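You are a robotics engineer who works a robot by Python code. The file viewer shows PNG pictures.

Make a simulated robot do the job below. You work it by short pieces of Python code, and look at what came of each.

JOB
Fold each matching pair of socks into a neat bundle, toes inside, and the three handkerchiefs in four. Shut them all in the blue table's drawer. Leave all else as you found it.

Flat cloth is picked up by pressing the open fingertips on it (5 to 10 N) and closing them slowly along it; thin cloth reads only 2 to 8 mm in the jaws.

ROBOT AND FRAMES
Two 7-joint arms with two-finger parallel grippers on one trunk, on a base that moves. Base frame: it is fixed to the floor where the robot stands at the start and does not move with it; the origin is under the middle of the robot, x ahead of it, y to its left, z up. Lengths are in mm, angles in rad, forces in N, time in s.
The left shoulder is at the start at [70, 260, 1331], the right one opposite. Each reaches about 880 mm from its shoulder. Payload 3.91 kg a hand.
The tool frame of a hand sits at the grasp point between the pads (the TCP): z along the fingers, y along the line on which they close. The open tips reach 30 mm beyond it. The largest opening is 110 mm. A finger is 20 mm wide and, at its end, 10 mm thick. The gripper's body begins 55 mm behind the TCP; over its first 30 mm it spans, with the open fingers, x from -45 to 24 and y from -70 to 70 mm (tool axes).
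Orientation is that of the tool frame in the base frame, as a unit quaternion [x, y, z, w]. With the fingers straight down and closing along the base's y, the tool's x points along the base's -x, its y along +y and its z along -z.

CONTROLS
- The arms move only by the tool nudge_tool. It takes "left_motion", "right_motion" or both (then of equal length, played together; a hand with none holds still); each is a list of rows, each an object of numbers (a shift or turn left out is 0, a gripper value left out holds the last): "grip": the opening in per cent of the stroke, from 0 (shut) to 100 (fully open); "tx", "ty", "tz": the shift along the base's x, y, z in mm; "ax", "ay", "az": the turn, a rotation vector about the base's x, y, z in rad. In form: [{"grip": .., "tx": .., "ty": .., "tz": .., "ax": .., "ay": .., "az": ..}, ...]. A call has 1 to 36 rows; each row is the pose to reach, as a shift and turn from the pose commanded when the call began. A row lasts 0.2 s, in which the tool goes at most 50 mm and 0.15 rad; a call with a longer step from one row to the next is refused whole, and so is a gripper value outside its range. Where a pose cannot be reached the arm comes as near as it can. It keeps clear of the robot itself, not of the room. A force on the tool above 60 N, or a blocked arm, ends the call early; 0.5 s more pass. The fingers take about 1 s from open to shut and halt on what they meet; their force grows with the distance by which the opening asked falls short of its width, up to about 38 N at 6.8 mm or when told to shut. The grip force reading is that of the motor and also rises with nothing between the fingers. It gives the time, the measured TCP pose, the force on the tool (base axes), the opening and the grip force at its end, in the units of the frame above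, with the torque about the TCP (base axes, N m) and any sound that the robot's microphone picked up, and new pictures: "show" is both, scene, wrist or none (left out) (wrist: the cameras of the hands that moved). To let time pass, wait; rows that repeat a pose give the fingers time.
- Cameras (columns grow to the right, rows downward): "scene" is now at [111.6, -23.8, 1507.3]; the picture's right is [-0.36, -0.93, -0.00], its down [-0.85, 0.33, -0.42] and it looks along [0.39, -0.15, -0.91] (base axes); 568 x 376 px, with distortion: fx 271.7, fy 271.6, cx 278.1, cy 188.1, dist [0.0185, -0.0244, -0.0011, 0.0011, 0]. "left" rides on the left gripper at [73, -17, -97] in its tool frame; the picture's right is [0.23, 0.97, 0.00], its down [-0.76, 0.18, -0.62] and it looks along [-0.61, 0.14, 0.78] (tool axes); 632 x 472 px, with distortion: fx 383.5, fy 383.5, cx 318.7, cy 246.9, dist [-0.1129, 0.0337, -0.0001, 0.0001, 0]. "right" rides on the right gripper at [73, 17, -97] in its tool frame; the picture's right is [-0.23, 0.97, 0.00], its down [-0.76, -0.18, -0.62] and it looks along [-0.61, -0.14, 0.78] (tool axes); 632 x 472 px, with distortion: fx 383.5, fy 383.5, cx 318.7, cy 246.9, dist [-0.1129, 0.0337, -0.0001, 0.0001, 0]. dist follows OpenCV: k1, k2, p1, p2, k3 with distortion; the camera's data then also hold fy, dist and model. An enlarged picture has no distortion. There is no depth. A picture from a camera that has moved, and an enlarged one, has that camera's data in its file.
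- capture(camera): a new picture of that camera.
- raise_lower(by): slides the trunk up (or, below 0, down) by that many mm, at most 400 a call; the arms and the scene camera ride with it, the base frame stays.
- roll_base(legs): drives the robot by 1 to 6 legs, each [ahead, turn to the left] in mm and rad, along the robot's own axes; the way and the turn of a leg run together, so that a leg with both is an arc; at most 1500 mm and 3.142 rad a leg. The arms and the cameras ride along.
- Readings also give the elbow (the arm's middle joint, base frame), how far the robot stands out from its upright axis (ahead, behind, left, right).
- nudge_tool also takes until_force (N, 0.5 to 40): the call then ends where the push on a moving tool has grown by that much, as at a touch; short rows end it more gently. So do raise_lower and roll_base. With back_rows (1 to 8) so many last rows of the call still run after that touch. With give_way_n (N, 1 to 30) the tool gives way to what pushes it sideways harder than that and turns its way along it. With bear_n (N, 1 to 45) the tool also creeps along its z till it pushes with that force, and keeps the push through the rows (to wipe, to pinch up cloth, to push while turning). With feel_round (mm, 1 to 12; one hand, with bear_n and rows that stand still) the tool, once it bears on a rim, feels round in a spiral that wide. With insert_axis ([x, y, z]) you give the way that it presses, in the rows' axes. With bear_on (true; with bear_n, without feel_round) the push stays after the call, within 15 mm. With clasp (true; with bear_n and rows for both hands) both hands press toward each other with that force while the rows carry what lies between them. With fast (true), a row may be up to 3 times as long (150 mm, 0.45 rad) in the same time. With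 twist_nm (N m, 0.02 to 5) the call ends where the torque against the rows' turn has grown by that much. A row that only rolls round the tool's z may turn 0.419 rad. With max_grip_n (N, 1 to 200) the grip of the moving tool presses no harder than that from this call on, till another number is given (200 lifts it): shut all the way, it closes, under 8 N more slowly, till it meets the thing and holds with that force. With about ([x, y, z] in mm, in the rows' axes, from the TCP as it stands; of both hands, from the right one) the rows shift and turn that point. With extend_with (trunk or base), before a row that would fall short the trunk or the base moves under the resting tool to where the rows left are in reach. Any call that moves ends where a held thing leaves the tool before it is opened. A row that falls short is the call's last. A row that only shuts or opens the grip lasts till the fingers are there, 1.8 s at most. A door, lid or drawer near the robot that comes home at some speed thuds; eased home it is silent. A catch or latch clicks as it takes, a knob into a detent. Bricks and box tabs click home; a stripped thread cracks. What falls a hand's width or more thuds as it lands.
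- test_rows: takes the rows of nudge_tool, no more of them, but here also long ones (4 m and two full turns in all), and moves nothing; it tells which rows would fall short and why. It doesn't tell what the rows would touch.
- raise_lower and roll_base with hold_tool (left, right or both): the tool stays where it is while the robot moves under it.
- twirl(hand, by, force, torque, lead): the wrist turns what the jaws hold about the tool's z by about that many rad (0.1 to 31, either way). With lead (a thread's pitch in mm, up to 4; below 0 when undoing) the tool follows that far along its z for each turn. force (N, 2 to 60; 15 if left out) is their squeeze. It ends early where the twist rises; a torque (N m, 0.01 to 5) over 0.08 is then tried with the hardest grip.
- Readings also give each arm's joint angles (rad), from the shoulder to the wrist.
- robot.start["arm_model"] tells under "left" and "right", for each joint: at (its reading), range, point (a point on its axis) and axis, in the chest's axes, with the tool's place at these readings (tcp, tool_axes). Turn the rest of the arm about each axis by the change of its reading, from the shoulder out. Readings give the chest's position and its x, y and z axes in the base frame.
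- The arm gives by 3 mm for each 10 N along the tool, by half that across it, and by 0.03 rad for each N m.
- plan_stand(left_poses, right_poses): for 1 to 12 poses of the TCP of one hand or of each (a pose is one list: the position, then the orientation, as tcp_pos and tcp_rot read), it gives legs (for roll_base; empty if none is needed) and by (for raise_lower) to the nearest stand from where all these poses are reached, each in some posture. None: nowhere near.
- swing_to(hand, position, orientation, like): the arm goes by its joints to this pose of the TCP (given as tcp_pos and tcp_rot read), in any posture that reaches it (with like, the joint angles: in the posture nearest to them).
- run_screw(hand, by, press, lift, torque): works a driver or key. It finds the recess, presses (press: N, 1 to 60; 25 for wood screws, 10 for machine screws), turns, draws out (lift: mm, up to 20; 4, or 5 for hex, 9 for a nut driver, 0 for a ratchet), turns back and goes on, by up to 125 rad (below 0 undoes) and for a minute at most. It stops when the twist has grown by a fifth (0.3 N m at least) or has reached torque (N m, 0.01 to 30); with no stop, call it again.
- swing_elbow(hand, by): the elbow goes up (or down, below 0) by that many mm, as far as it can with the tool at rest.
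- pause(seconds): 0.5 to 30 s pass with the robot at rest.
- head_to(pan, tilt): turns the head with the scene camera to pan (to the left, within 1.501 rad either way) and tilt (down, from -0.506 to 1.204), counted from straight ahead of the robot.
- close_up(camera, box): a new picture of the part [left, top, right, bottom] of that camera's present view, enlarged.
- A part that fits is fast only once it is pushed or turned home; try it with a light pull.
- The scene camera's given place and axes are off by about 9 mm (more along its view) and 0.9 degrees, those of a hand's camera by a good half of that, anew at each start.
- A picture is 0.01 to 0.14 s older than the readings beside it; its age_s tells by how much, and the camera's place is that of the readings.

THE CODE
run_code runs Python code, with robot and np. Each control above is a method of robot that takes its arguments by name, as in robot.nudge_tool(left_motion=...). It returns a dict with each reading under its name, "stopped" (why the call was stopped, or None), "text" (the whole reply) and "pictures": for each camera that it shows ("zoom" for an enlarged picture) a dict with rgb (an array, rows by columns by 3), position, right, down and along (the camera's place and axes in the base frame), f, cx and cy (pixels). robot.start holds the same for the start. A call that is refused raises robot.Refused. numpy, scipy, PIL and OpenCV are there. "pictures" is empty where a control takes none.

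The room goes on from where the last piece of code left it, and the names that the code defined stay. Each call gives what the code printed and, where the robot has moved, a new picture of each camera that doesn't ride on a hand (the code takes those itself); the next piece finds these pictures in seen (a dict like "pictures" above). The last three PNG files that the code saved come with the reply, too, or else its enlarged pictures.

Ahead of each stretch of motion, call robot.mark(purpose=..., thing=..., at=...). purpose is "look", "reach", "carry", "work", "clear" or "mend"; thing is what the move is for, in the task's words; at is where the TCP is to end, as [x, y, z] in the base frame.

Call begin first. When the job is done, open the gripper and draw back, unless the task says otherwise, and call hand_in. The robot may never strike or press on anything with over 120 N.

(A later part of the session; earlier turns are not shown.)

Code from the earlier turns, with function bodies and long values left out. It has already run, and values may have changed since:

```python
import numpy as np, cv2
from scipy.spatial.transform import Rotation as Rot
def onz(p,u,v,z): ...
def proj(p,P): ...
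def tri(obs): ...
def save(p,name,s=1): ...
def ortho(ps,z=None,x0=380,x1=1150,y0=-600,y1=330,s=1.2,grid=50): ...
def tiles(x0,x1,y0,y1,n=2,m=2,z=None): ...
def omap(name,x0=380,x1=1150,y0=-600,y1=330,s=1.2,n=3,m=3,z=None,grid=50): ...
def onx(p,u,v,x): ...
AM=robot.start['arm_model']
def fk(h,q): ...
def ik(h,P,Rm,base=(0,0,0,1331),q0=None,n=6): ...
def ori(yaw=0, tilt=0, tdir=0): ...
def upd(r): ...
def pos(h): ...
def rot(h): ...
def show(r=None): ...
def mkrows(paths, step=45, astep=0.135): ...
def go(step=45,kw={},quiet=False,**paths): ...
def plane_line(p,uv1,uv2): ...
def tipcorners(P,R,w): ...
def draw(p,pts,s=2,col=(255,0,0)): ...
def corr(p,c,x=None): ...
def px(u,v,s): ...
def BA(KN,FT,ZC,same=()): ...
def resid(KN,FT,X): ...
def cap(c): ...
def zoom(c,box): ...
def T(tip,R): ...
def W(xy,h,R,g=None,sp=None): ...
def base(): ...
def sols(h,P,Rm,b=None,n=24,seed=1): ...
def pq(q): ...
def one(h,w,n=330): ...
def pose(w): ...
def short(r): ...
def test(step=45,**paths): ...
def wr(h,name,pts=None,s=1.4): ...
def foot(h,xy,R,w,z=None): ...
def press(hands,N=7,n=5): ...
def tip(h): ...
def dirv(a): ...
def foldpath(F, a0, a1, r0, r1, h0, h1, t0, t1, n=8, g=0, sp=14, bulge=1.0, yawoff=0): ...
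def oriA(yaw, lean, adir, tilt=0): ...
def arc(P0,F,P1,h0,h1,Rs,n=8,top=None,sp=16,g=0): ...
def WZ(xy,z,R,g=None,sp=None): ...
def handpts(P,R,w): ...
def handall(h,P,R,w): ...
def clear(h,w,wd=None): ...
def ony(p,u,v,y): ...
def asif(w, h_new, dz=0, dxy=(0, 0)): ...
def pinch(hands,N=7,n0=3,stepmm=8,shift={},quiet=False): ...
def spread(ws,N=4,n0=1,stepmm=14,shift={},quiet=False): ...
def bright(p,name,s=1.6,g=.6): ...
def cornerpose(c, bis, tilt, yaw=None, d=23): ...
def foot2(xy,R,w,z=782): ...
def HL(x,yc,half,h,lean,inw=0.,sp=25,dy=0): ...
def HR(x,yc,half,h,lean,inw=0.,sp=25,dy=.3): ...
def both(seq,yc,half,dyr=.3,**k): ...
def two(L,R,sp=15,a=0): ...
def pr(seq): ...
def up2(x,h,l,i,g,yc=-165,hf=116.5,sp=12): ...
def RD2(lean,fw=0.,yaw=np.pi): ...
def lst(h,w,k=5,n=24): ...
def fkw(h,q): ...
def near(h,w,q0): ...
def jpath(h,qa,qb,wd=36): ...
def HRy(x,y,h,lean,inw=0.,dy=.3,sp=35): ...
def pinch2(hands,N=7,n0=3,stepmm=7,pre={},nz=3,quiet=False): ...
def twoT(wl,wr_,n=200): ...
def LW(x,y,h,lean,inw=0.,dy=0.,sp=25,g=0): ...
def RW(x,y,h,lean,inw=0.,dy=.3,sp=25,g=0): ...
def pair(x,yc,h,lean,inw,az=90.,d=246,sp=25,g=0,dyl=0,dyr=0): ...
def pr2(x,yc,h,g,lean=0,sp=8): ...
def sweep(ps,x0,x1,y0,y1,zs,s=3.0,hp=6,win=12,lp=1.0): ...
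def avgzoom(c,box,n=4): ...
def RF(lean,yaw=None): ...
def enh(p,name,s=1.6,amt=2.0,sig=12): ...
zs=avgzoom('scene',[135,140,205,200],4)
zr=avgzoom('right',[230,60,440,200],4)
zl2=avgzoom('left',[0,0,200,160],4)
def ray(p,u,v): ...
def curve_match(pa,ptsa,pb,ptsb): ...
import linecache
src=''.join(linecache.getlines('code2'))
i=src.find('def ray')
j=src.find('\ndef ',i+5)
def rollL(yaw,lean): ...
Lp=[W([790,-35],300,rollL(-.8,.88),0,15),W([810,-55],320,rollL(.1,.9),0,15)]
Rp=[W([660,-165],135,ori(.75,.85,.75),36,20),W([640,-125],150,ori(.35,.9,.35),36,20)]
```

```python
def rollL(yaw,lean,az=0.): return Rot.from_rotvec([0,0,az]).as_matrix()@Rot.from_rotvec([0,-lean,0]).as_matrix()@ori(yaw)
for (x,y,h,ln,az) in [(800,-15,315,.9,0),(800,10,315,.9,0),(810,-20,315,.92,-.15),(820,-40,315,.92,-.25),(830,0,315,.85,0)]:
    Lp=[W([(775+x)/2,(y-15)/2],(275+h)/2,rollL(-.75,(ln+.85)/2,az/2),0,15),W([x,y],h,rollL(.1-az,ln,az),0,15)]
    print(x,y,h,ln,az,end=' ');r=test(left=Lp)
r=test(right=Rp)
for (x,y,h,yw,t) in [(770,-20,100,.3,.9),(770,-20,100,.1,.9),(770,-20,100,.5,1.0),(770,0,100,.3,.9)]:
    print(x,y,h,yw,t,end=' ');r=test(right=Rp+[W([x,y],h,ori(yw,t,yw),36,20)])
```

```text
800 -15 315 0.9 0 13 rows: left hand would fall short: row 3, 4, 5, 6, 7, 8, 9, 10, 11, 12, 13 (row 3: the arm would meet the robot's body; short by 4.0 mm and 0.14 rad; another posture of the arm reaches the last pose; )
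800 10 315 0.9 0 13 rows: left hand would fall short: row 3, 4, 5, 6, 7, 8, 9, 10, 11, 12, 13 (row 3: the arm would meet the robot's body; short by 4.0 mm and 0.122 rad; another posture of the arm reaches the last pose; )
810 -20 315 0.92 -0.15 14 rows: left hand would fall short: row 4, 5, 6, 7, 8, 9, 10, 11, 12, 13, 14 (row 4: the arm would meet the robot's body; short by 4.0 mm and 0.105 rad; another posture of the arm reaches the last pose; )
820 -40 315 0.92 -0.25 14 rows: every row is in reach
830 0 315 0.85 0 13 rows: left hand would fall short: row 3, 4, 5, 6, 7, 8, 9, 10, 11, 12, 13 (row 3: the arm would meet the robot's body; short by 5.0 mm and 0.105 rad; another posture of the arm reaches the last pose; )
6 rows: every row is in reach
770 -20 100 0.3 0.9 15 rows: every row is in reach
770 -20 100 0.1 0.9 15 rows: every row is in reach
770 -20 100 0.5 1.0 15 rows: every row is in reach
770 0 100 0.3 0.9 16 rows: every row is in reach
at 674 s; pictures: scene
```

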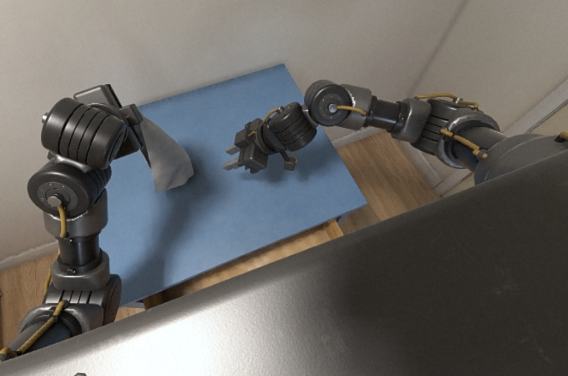

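```python
x,y,h,ln,az=820,-40,315,.92,-.25
Lp=[W([(775+x)/2,(y-15)/2],(275+h)/2,rollL(-.75,(ln+.85)/2,az/2),0,15),W([x,y],h,rollL(.1-az,ln,az),0,15)]
Rp=[W([670,-165],135,ori(.75,.85,.75),36,20),W([660,-120],150,ori(.4,.95,.4),36,20)]
r=test(left=Lp,right=Rp)
if 'every row' in r['text']:
    robot.mark(purpose='mend',thing='white handkerchief (turn the hanging corner toward the right hand)',at=[797,-34,1110])
    r=go(left=Lp,right=Rp)
    r=upd(robot.pause(seconds=0.5))
    prr=cap('right');bright(prr,'r.png',1.4,1.0)
    pl=cap('left');bright(pl,'l.png',1.4,1.0)
    z=zoom('scene',[90,70,270,220]); bright(z,'s.png',1.4,1.0)
```

```text
14 rows: every row is in reach
left [ 796.8  -33.7 1110.8] z [0.77, -0.19, -0.61] y [0.03, 0.96, -0.27] F [-0.8  0.   0.5] w 2.6 gf 6.0 q [0.49, 0.02, -0.38, 2.12, 0.06, -1.67, 0.52]
right [ 637.1 -129.7  944. ] z [0.75, 0.32, -0.58] y [-0.39, 0.92, -0.0] F [ 0.4 -0.4 -0.5] w 34.3 gf 0.1 q [0.47, 0.15, -1.53, 2.06, 1.38, -1.19, -0.28]
base [202.8, -124.4, -0.052] chest [201.4, -127.5, 1305.5] t 677.4
at 679 s; pictures: scene, r.png, l.png, s.png
```

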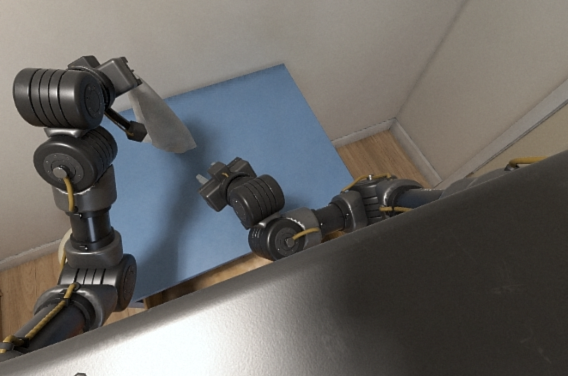

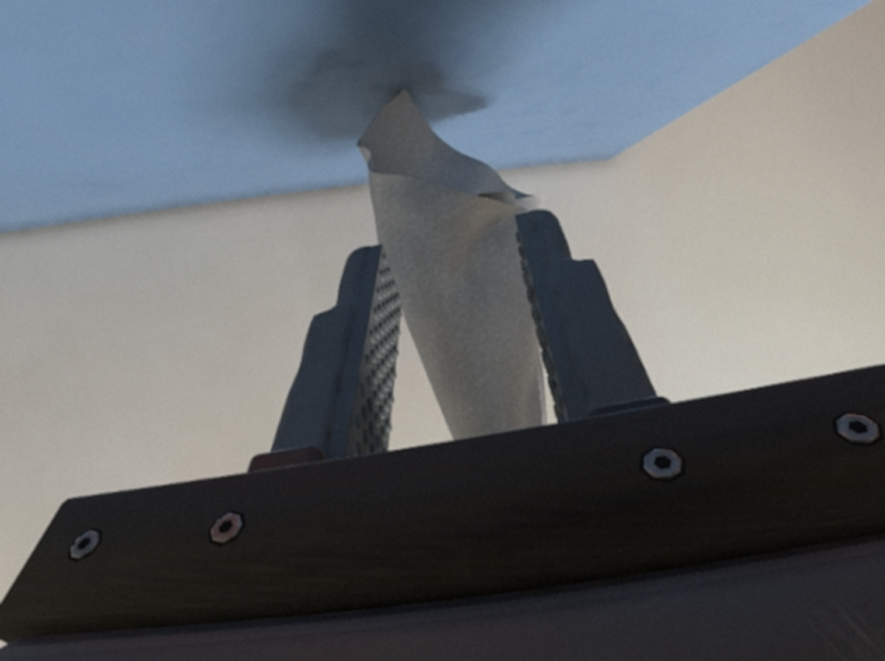

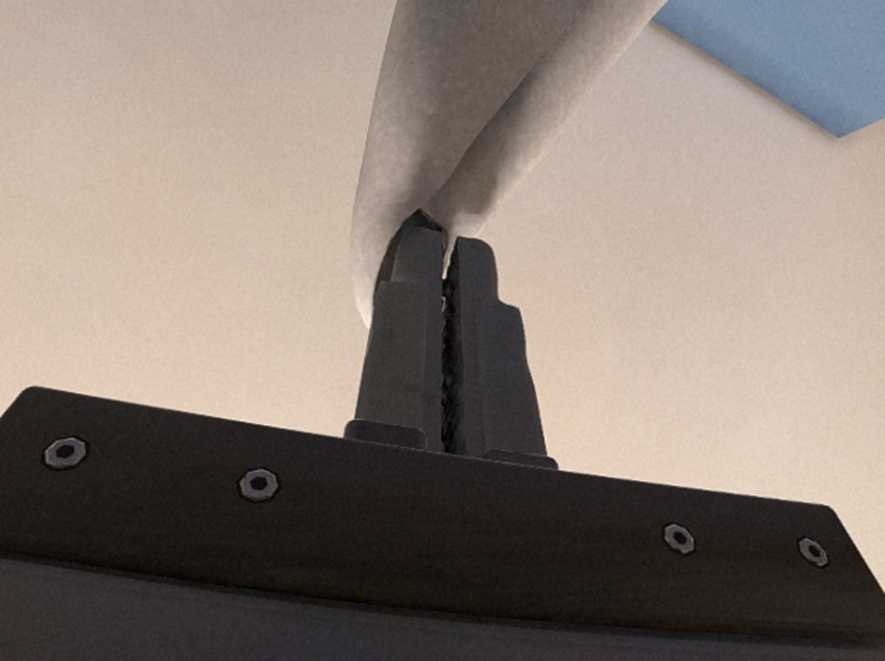

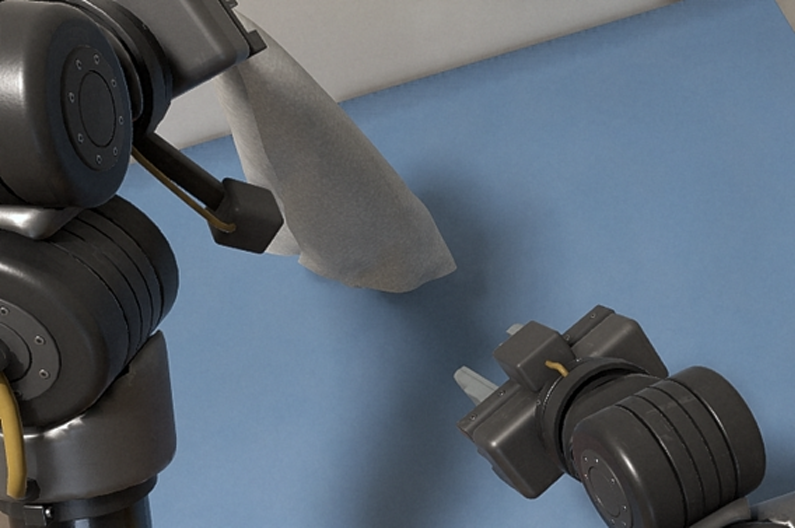

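```python
zs=avgzoom('scene',[135,105,205,165],4); bright(zs,'s.png',1.7,0.9)
zr=avgzoom('right',[245,50,415,180],4); bright(zr,'r.png',1.7,0.8)
```

```text
at 679 s; pictures: s.png, r.png
```

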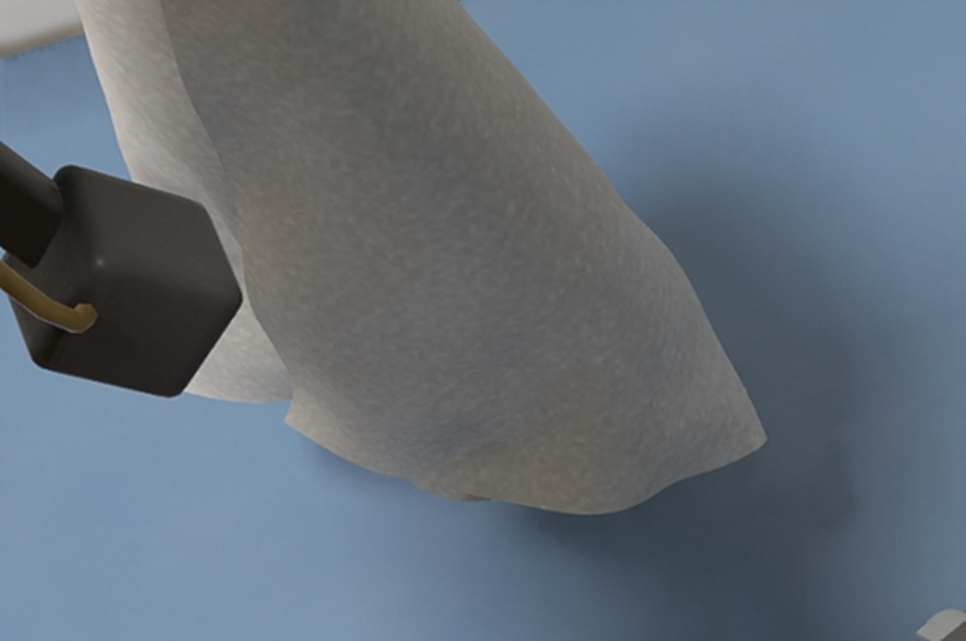

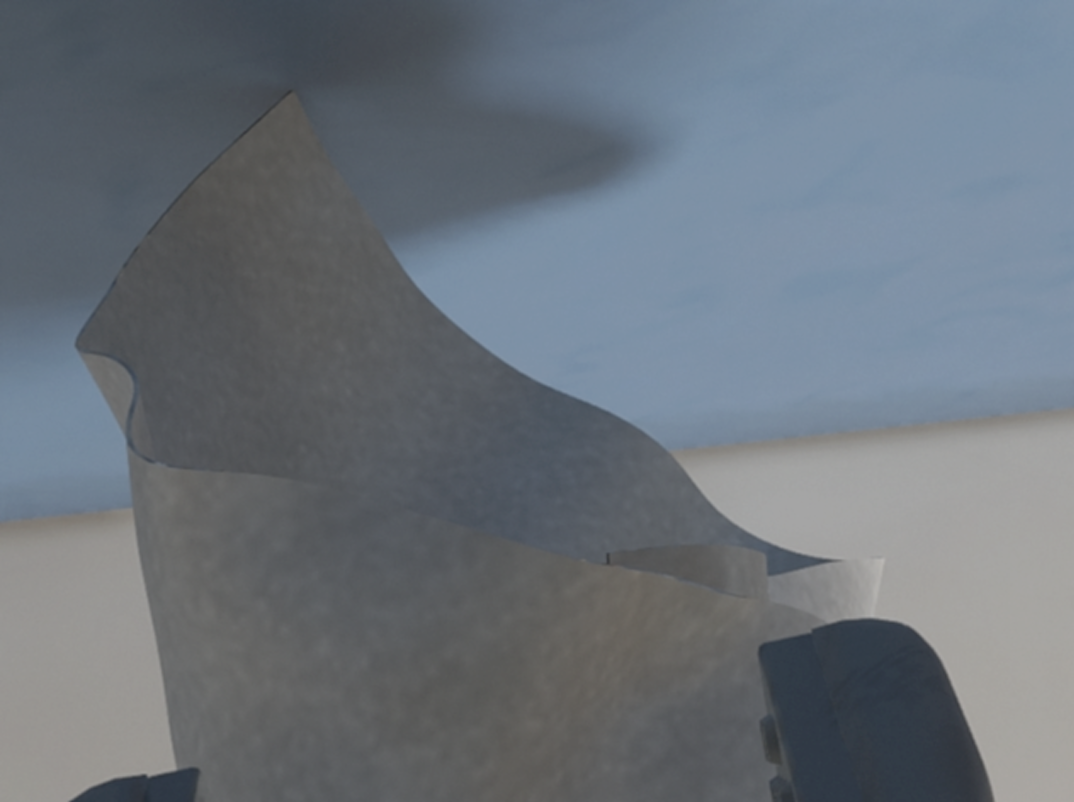

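```python
B=[px(*u,1.7) for u in [(900,650),(825,620),(755,598),(608,563),(500,540),(400,505),(300,480),(160,463),(130,440),(135,380),(77,345)]]
curve_match(zs,[px(*u,1.7) for u in [(286,422),(340,455),(410,480),(490,499),(590,514),(670,485),(766,440)]],zr,B)
print('W4',tri([(zr,*px(292,90,1.7)),(prr,*px(405,90,1.4))])[0] if False else onz(zr,*px(292,90,1.7),780).round())
```

```text
[168. 248.] [817. -10. 888.] [0.1, 0.1] 6
[200. 267.] [800. -20. 890.] [0.0, 0.0] 10
[241. 282.] [788. -34. 889.] [0.0, 0.0] 25
[288. 293.] [776. -50. 887.] [0.1, 0.1] 44
[347. 302.] [764. -71. 884.] [0.1, 0.1] 63
[394. 285.] [773. -90. 873.] [0.1, 0.1] 101
[450. 259.] [ 787. -115.  859.] [0.0, 0.0] 153
W4 [870. -65. 780.]
at 679 s; pictures: none, as the robot has not moved
```

```python
Lp=[W([820,-35],315,rollL(-.9,.92,-.2),0,15),W([815,-15],318,rollL(-1.7,.92,-.08),0,15),W([815,0],322,rollL(-2.55,.95,0),0,15)]
Rp=[W([630,-130],160,ori(.4,1.0,.4),36,20),W([610,-130],170,ori(.4,1.02,.4),36,20),W([610,-130],170,ori(.4,1.02,.4),36,20)]
r=test(left=Lp,right=Rp)
if 'every row' in r['text']:
    r=go(left=Lp,right=Rp)
    r=upd(robot.pause(seconds=0.5))
    prr=cap('right');bright(prr,'r.png',1.4,1.0)
    pl=cap('left');bright(pl,'l.png',1.4,1.0)
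    z=zoom('scene',[80,70,260,220]); bright(z,'s.png',1.4,1.0)
```

```text
22 rows: every row is in reach
left [ 791.2    0.1 1115.9] z [0.82, -0.0, -0.58] y [0.32, -0.83, 0.46] F [-0.7 -0.3  0. ] w 2.6 gf 6.3 q [0.52, 0.06, -0.29, 2.16, -0.58, -1.77, -1.66]
right [ 586.5 -140.3  962.5] z [0.79, 0.33, -0.52] y [-0.39, 0.92, 0.0] F [ 0.6 -1.  -0.5] w 34.3 gf 0.1 q [-0.01, 0.01, -1.14, 2.25, 1.22, -0.95, -0.74]
base [202.8, -124.4, -0.052] chest [201.5, -127.9, 1305.9] t 684.1
at 685 s; pictures: scene, r.png, l.png, s.png
```

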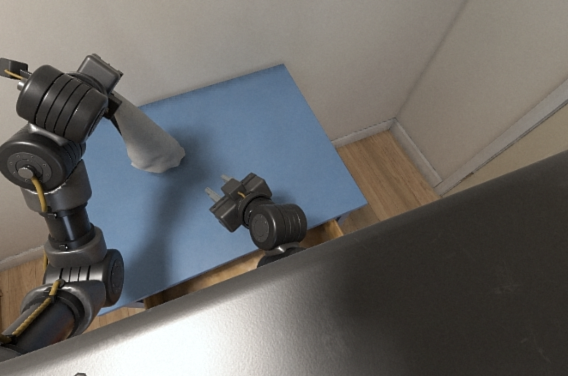

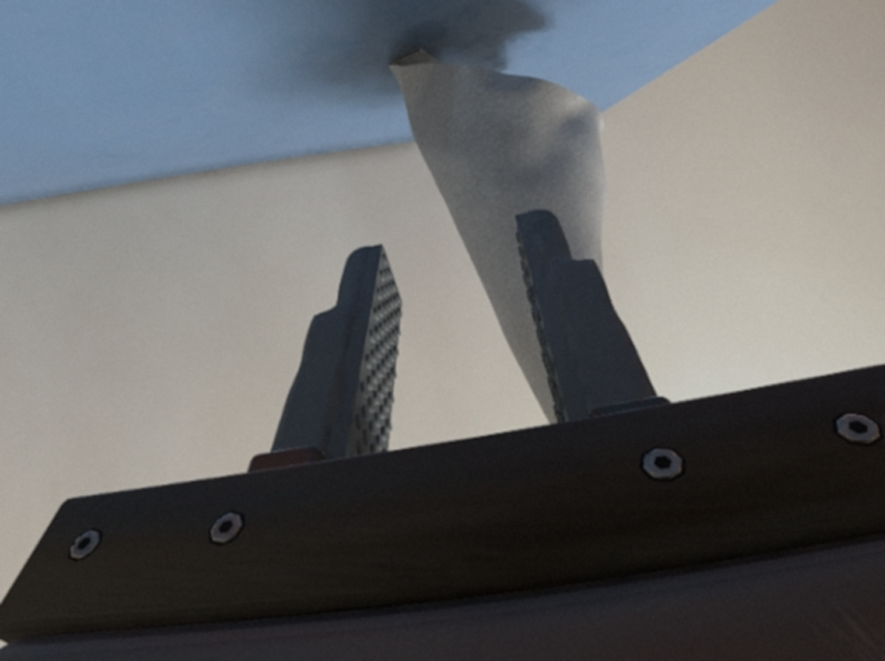

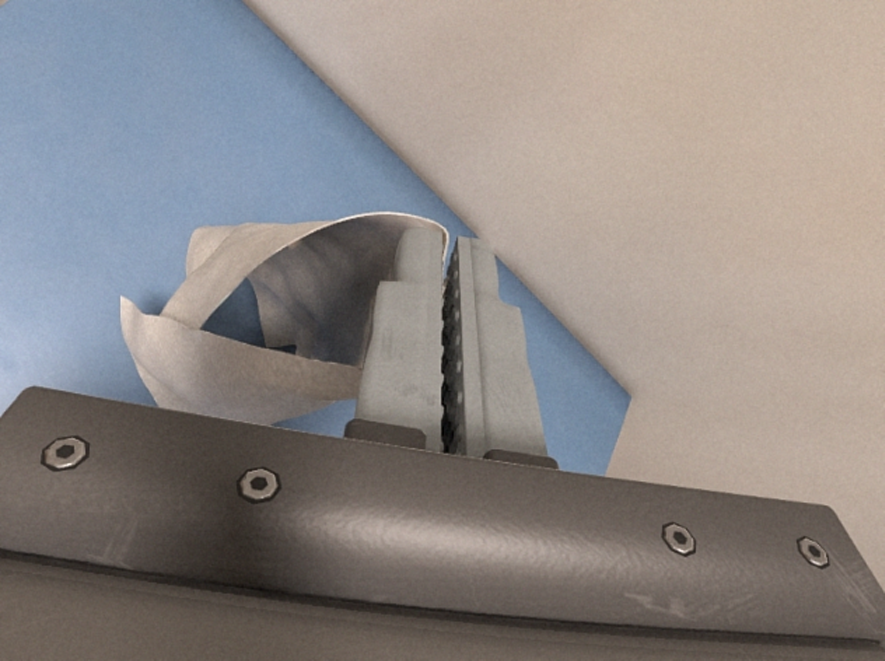

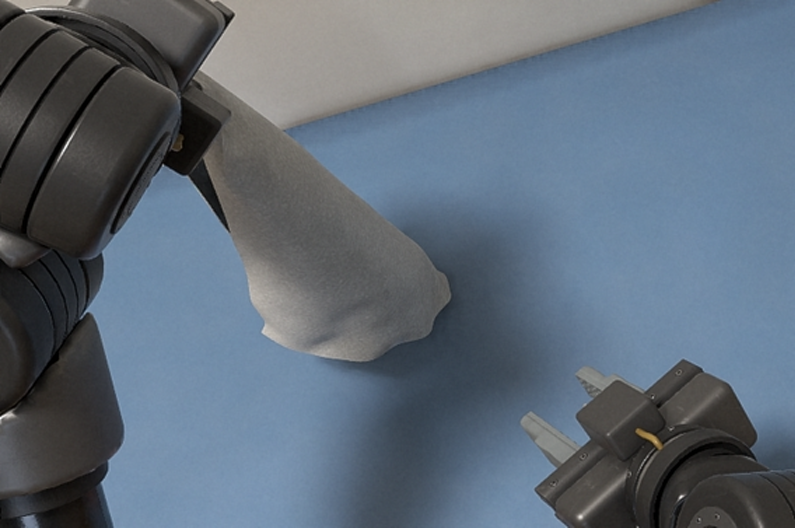

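```python
print('W1',tri([(z,*px(261,333,1.4)),(pl,*px(121,296,1.4))]))
lay=[W([790,-45],300,rollL(-2.0,.92,-.15),0,18),W([765,-85],250,rollL(-1.5,.82,-.3),0,18),W([790,-95],205,rollL(-1.35,.72,-.3),0,14),W([850,-95],150,rollL(-1.35,.62,-.3),0,14)]
r=test(left=lay)
for (x,y,yw,t) in [(700,-30,.7,.1),(700,-30,.7,.3),(700,-10,.7,.2),(680,-30,.5,.1),(700,0,.9,.3)]:
    print(x,y,yw,t,end=' ');r=test(right=[W([650,-100],90,ori((yw+.4)/2,.6,(yw+.4)/2),36,20),W([x-8,y-6],35,ori(yw,t+.05,yw),36,20),W([x,y],3,ori(yw,t,yw),36,10)])
```

```text
W1 (array([804.  ,  62.35, 853.11]), [0.6, 0.6])
18 rows: every row is in reach
700 -30 0.7 0.1 15 rows: right hand would fall short: row 6, 8, 9, 10, 11, 12, 13, 14, 15 (row 6: the arm would meet the robot's body; short by 9.0 mm and 0.035 rad; another posture of the arm reaches the last pose; )
700 -30 0.7 0.3 14 rows: right hand would fall short: row 5 (row 5: the arm would meet the robot's body; short by 8.0 mm and 0.035 rad; another posture of the arm reaches the last pose; )
700 -10 0.7 0.2 15 rows: right hand would fall short: row 6, 8, 9, 10, 11, 12, 13, 14, 15 (row 6: the arm would meet the robot's body; short by 10.0 mm and 0.035 rad; another posture of the arm reaches the last pose; )
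680 -30 0.5 0.1 14 rows: right hand would fall short: row 4, 5, 6, 7, 8, 9, 10, 11, 12, 13, 14 (row 4: the arm would meet the robot's body; short by 17.0 mm and 0.087 rad; another posture of the arm reaches the last pose; )
700 0 0.9 0.3 15 rows: right hand would fall short: row 5 (row 5: the arm would meet the robot's body; short by 6.0 mm and 0.035 rad; another posture of the arm reaches the last pose; )
at 685 s; pictures: scene
```

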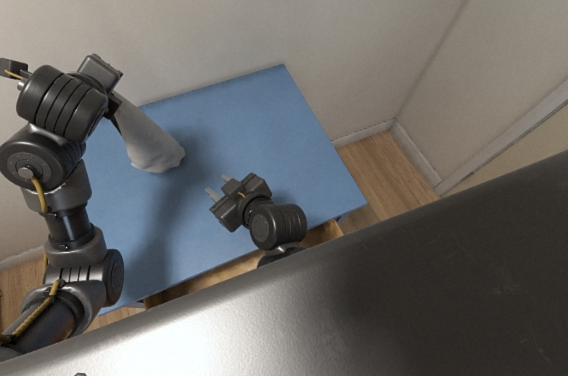

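```python
print(np.round(AM['left']['range'],2).tolist()); print(np.round(AM['right']['range'],2).tolist())
def flapaz(R):
    n=R[:,1];return np.degrees(np.arctan2(n[1],n[0]))
for (x,y,h,ro,ln,az) in [(800,-40,365,-3.14,1.0,-.8),(790,-50,365,-3.14,1.05,-1.1),(790,-50,365,-3.5,1.05,-1.0),(780,-50,365,-3.14,1.1,-1.4),(800,-40,365,-3.9,1.05,-.7),(800,-40,365,-3.6,1.05,-.8)]:
    Lp=[W([(815+x)/2,y/2],(340+h)/2,rollL((ro-2.55)/2,(ln+.98)/2,az/2),0,15),W([x,y],h,rollL(ro,ln,az),0,15)]
    print(x,y,h,ro,ln,az,'normal az',round(flapaz(Lp[-1][1])),end=' ');r=test(left=Lp)
print('now',flapaz(rot('left')))
```

```text
[[-1.15, 2.97], [-0.4, 2.57], [-2.57, 2.57], [0.03, 2.51], [-1.47, 1.47], [-2.01, 2.01], [-3.0, 3.0]]
[[-1.15, 2.97], [-0.4, 2.57], [-2.57, 2.57], [0.03, 2.51], [-1.47, 1.47], [-2.01, 2.01], [-3.0, 3.0]]
800 -40 365 -3.14 1.0 -0.8 normal az -136 10 rows: left hand would fall short: row 5, 6, 7, 8, 9, 10 (row 5: the arm would meet the robot's body; short by 6.0 mm and 0.122 rad; another posture of the arm reaches the last pose; )
790 -50 365 -3.14 1.05 -1.1 normal az -153 12 rows: left hand would fall short: row 4, 5, 6, 7, 8, 9, 10, 11, 12 (row 4: the arm would meet the robot's body; short by 2.0 mm and 0.052 rad; another posture of the arm reaches the last pose; )
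790 -50 365 -3.5 1.05 -1.0 normal az -158 14 rows: left hand would fall short: row 5, 6, 7, 8, 9, 10, 11, 12, 13, 14 (row 5: the arm would meet the robot's body; short by 4.0 mm and 0.122 rad; another posture of the arm reaches the last pose; )
780 -50 365 -3.14 1.1 -1.4 normal az -170 14 rows: left hand would fall short: row 4, 5, 6, 7, 8, 9, 10, 11, 12, 13, 14 (row 4: the arm would meet the robot's body; short by 4.0 mm and 0.122 rad; another posture of the arm reaches the last pose; )
800 -40 365 -3.9 1.05 -0.7 normal az -155 14 rows: left hand would fall short: row 6, 7, 8, 9, 10, 11, 12, 13, 14 (row 6: the arm would meet the robot's body; short by 4.0 mm and 0.122 rad; another posture of the arm reaches the last pose; )
800 -40 365 -3.6 1.05 -0.8 normal az -150 13 rows: left hand would fall short: row 6, 7, 8, 9, 10, 11, 12, 13 (row 6: the arm would meet the robot's body; short by 4.0 mm and 0.105 rad; another posture of the arm reaches the last pose; )
now -68.65715508587105
at 685 s; pictures: scene
```

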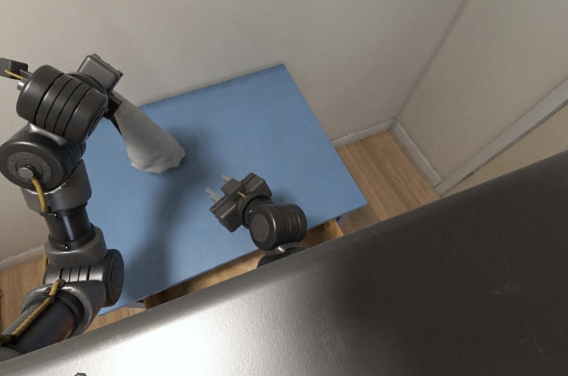

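```python
Lp=[W([795,-40],305,rollL(-2.0,.92,-.15),0,18),W([775,-92],275,rollL(-1.3,.86,-.3),0,18)]
Rp=[W([620,-190],150,ori(.8,.9,.75),36,20),W([620,-240],130,ori(1.15,.7,1.0),36,20)]
r=test(left=Lp,right=Rp)
if 'every row' in r['text']:
    robot.mark(purpose='mend',thing='white handkerchief (land the free corner on the table)',at=[828,-88,950])
    r=go(left=Lp,right=Rp)
    prr=cap('right');bright(prr,'r.png',1.4,1.0)
    pl=cap('left');bright(pl,'l.png',1.4,1.0)
    z=zoom('scene',[110,80,290,230]); bright(z,'s.png',1.4,1.0)
```

```text
9 rows: every row is in reach
left [ 752.9  -85.5 1071.7] z [0.72, -0.22, -0.65] y [0.68, 0.07, 0.73] F [-0.5 -0.2  0.4] w 2.6 gf 5.7 q [0.39, -0.05, -0.4, 2.14, -0.35, -1.69, -0.79]
right [ 609.5 -256.3  930.1] z [0.34, 0.54, -0.77] y [-0.89, 0.44, -0.09] F [ 0.9 -0.3 -0.2] w 34.3 gf 0.1 q [1.07, 0.77, -1.65, 2.21, -0.59, -0.64, 1.3]
base [202.8, -124.4, -0.052] chest [201.7, -127.6, 1306.8] t 687.8
at 690 s; pictures: scene, r.png, l.png, s.png
```

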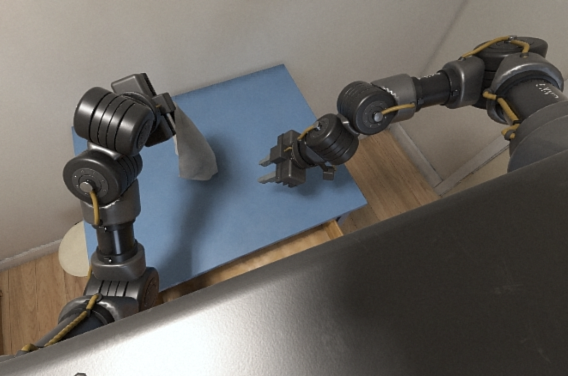

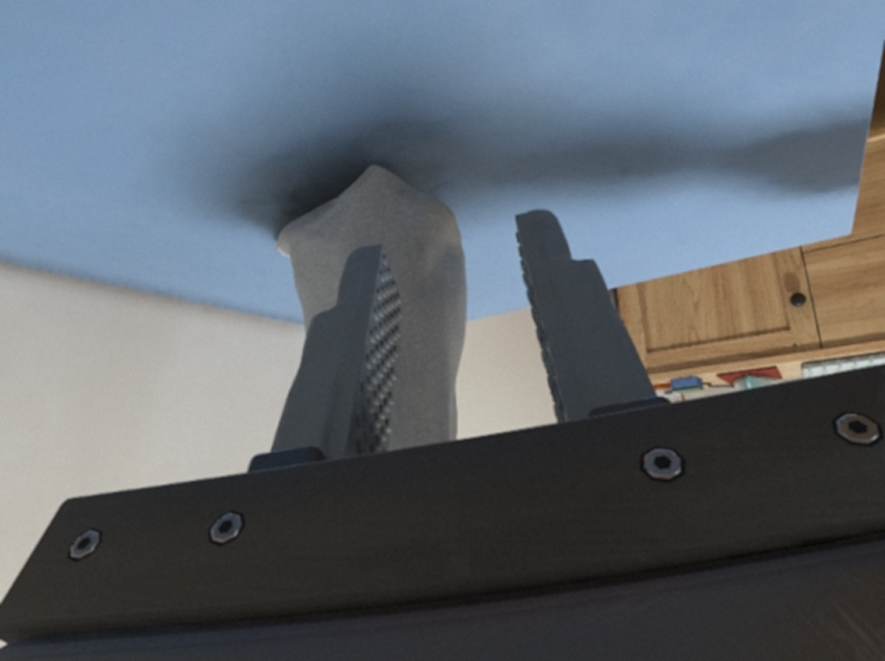

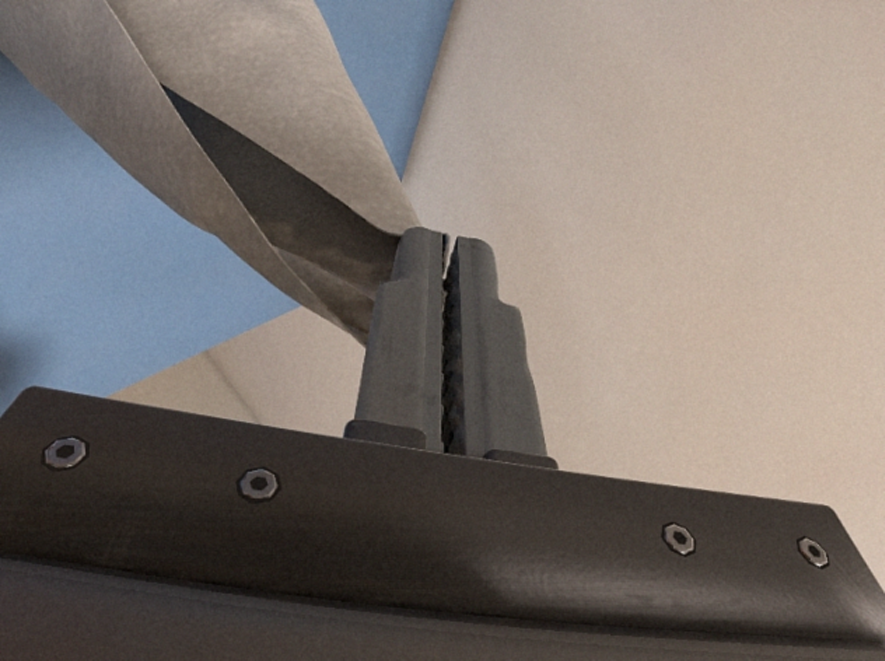

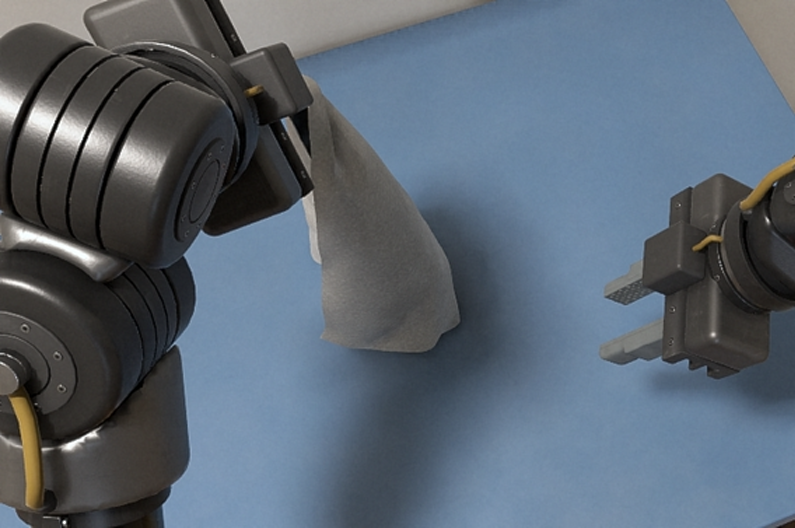

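```python
for zz_ in (815,825,835): print(zz_,onz(z,*px(320,339,1.4),zz_).round(),onz(z,*px(425,351,1.4),zz_).round())
zs=avgzoom('scene',[165,125,235,190],4); bright(zs,'s.png',1.7,0.9)
for (x,y,az) in [(850,-140,-.45),(860,-160,-.5),(850,-120,-.35)]:
    lay=[W([783,-100],235,rollL(-1.25,.8,(az-.3)/2),0,14),W([x,y],160,rollL(-1.2,.68,az),0,14)]
    r=test(left=lay)
```

```text
815 [745. -37. 815.] [ 702. -110.  815.]
825 [738. -39. 825.] [ 696. -111.  825.]
835 [732. -41. 835.] [ 690. -112.  835.]
11 rows: every row is in reach
12 rows: every row is in reach
11 rows: every row is in reach
at 690 s; pictures: scene, s.png
```

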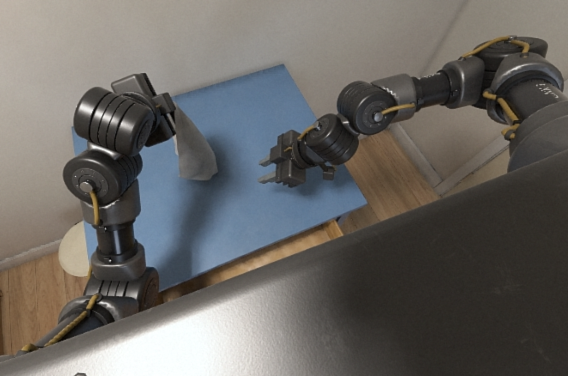

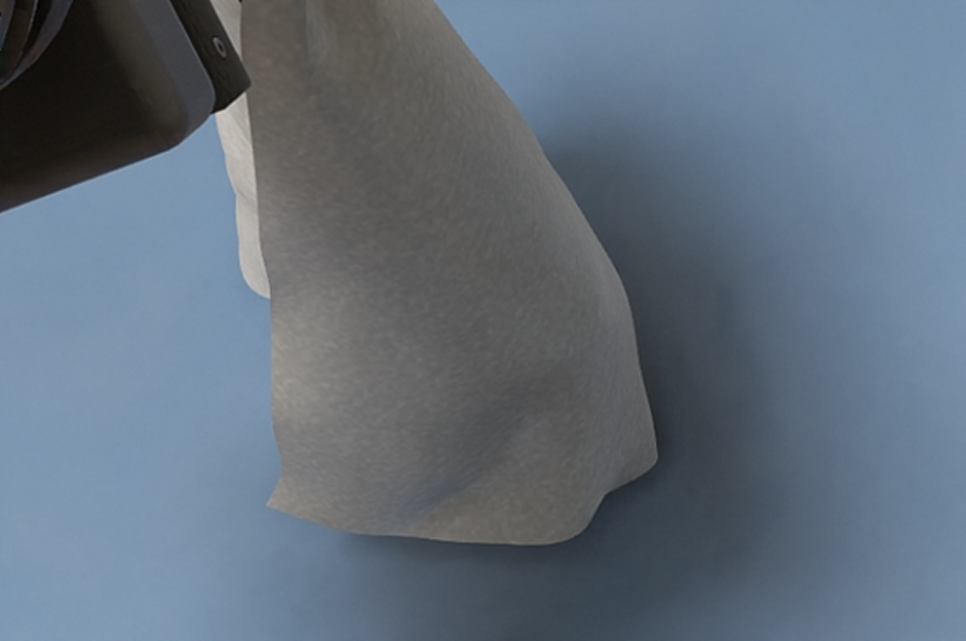

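```python
lay=[W([795,-108],235,rollL(-1.25,.8,-.38),0,14),W([880,-160],150,rollL(-1.2,.68,-.5),0,14)]
r=test(left=lay)
if 'every row' in r['text']:
    r=go(left=lay)
    prr=cap('right');bright(prr,'r.png',1.4,1.0)
    pl=cap('left');bright(pl,'l.png',1.4,1.0)
    z=zoom('scene',[140,100,280,210]); bright(z,'s.png',1.4,1.0)
```

```text
14 rows: every row is in reach
left [ 863.7 -150.9  950. ] z [0.55, -0.3, -0.78] y [0.81, -0.03, 0.59] F [-0.7 -0.5  0.7] w 2.6 gf 5.9 q [0.55, -0.16, -0.32, 1.41, -0.34, -1.28, -0.92]
right [ 609.9 -256.6  929.8] z [0.34, 0.54, -0.77] y [-0.89, 0.44, -0.09] F [ 0.8 -0.2 -0.7] w 34.3 gf 0.1 q [1.07, 0.77, -1.65, 2.21, -0.59, -0.63, 1.3]
base [202.8, -124.4, -0.052] chest [201.8, -128.1, 1306.8] t 693.2
at 694 s; pictures: scene, r.png, l.png, s.png
```

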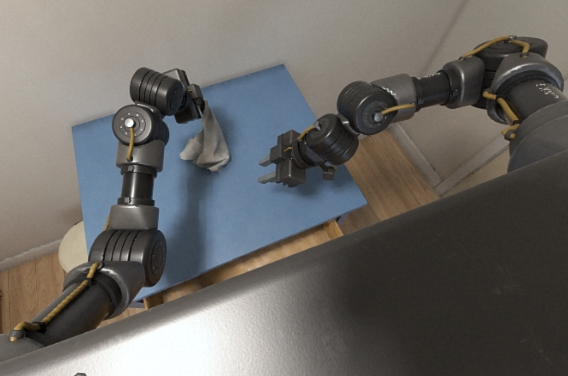

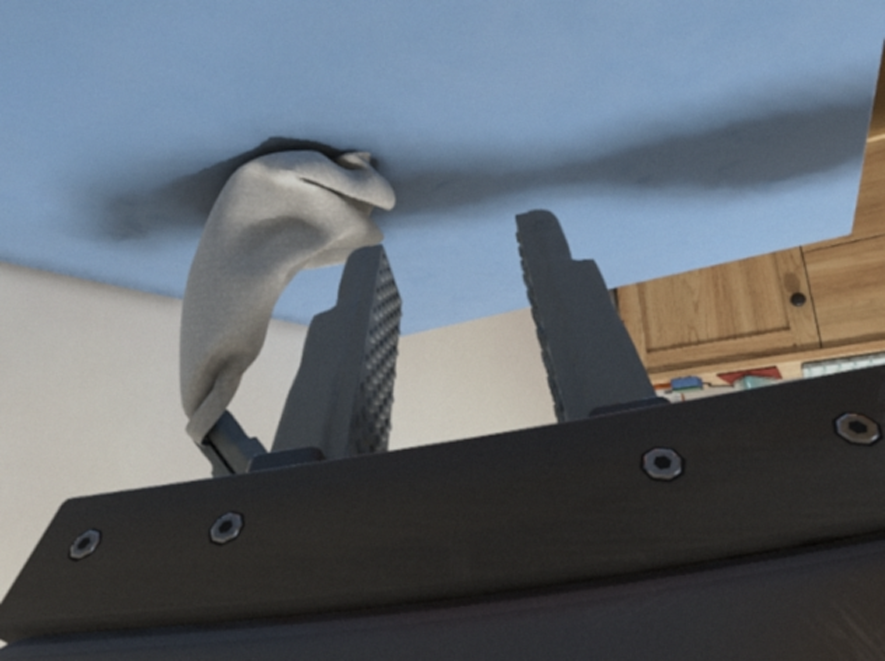

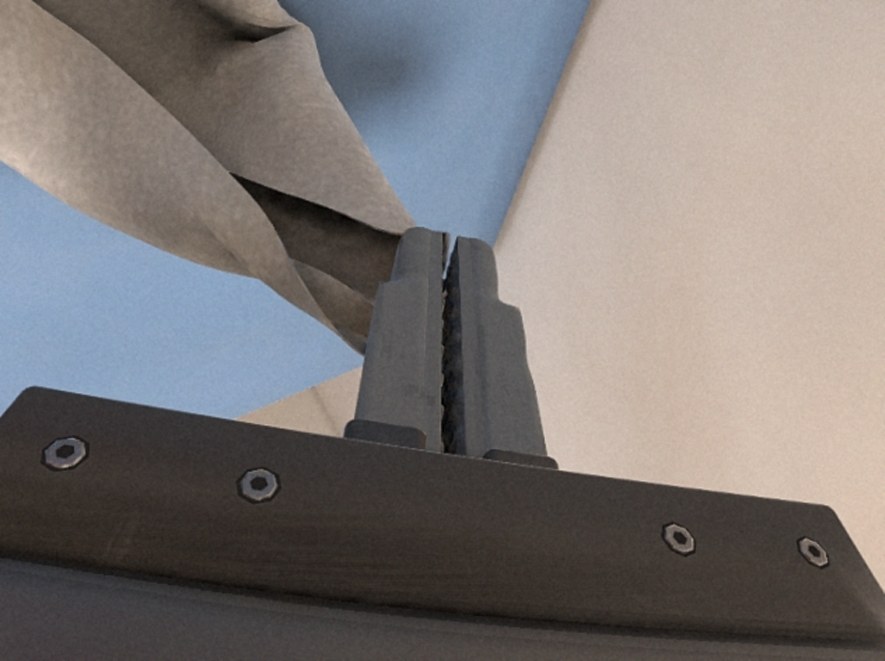

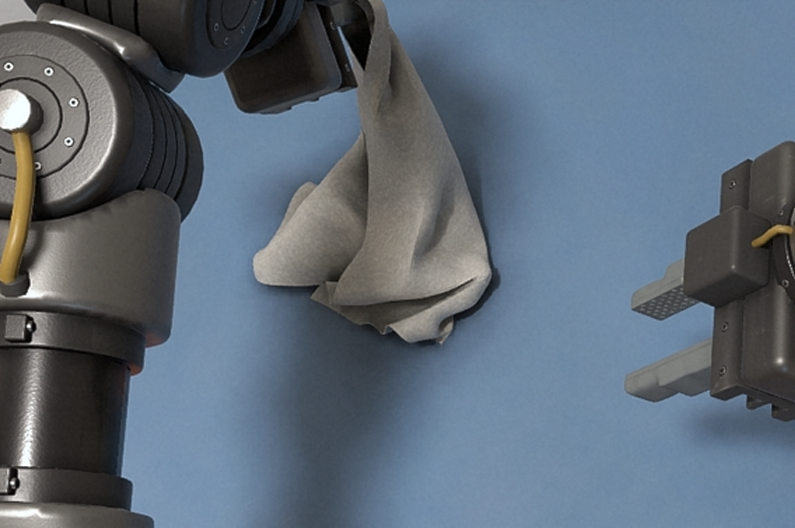

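```python
zs=avgzoom('scene',[175,128,235,178],6); bright(zs,'s.png',1.7,0.9)
save(ortho([zs],790,690,860,-200,-20,4.5,25),'o.png')
zr=avgzoom('right',[150,80,310,200],4); bright(zr,'r.png',1.6,0.9)
```

```text
at 694 s; pictures: s.png, o.png, r.png
```

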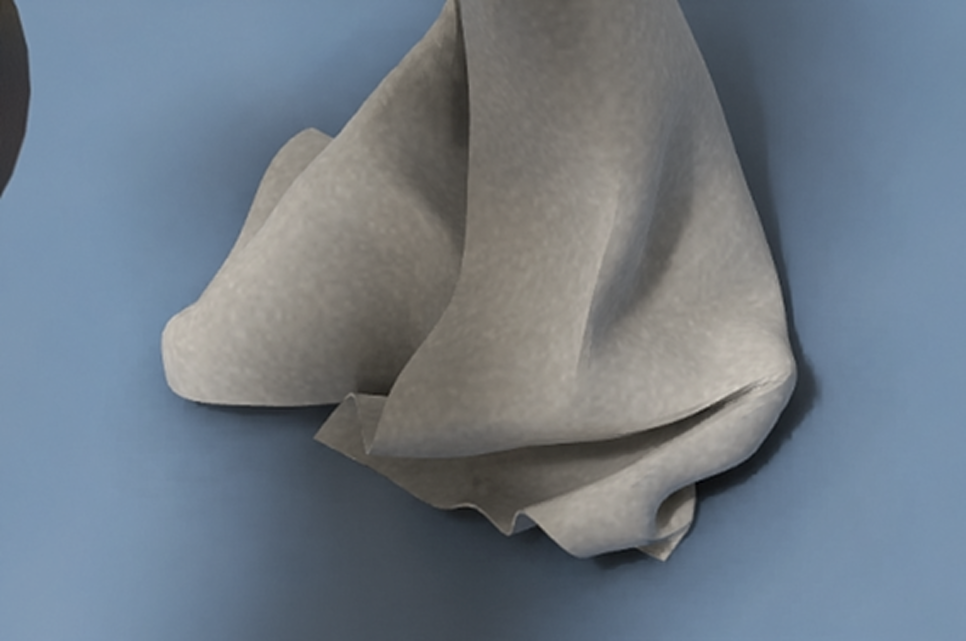

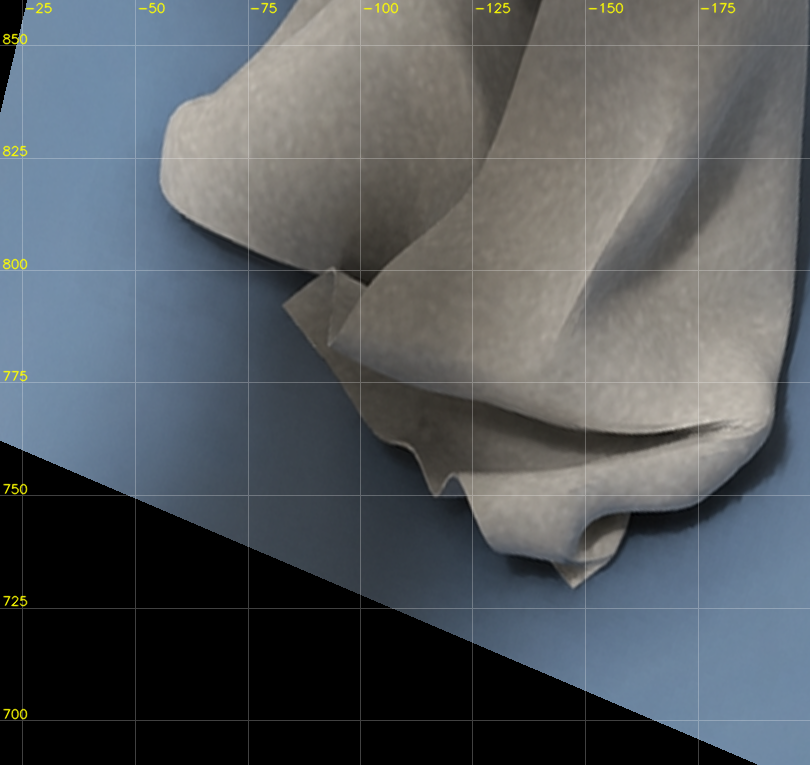

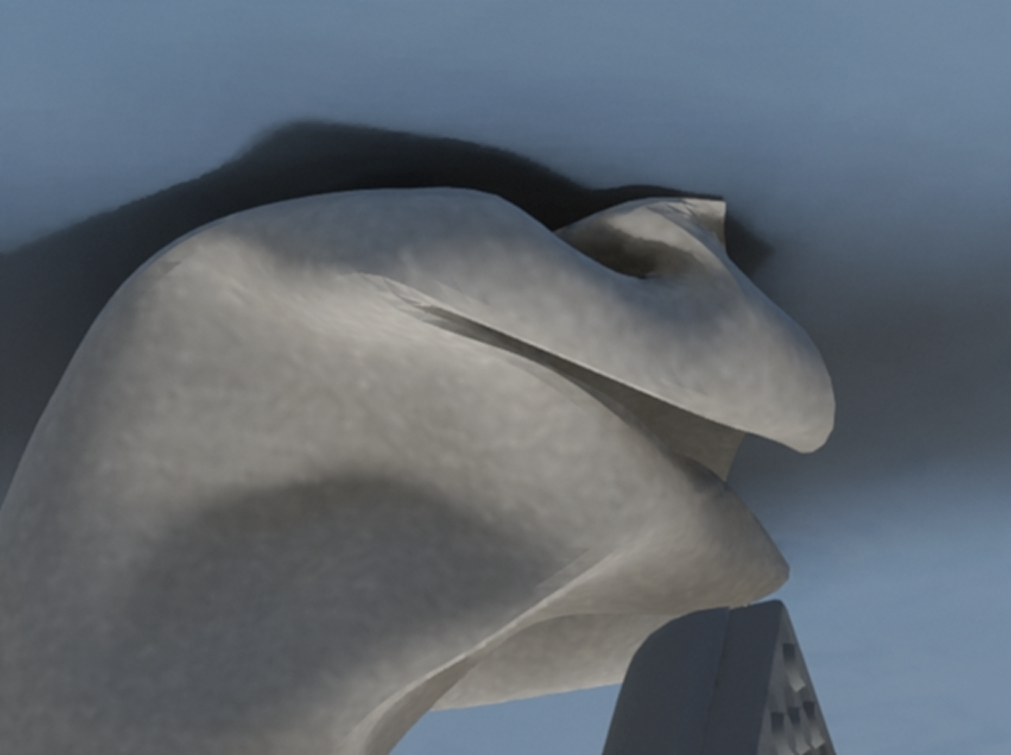

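```python
lay=[W([892,-165],195,rollL(-1.2,.72,-.5),0,10)]
r=test(left=lay)
if 'every row' in r['text']:
    r=go(left=lay)
    zs=avgzoom('scene',[170,120,240,180],4); bright(zs,'s.png',1.7,0.9)
    zr=avgzoom('right',[140,70,320,210],3); bright(zr,'r.png',1.6,0.9)
```

```text
5 rows: every row is in reach
left [ 874.8 -155.7  995.5] z [0.58, -0.32, -0.75] y [0.79, -0.02, 0.61] F [-0.9 -0.7  0.2] w 2.6 gf 5.9 q [0.61, -0.19, -0.28, 1.44, -0.36, -1.35, -0.92]
right [ 609.7 -256.7  929.9] z [0.34, 0.54, -0.77] y [-0.89, 0.44, -0.09] F [ 0.5 -0.6 -0.5] w 34.3 gf 0.0 q [1.07, 0.77, -1.65, 2.21, -0.59, -0.63, 1.3]
base [202.8, -124.4, -0.052] chest [201.5, -128.1, 1306.8] t 694.9
at 696 s; pictures: scene, s.png, r.png
```

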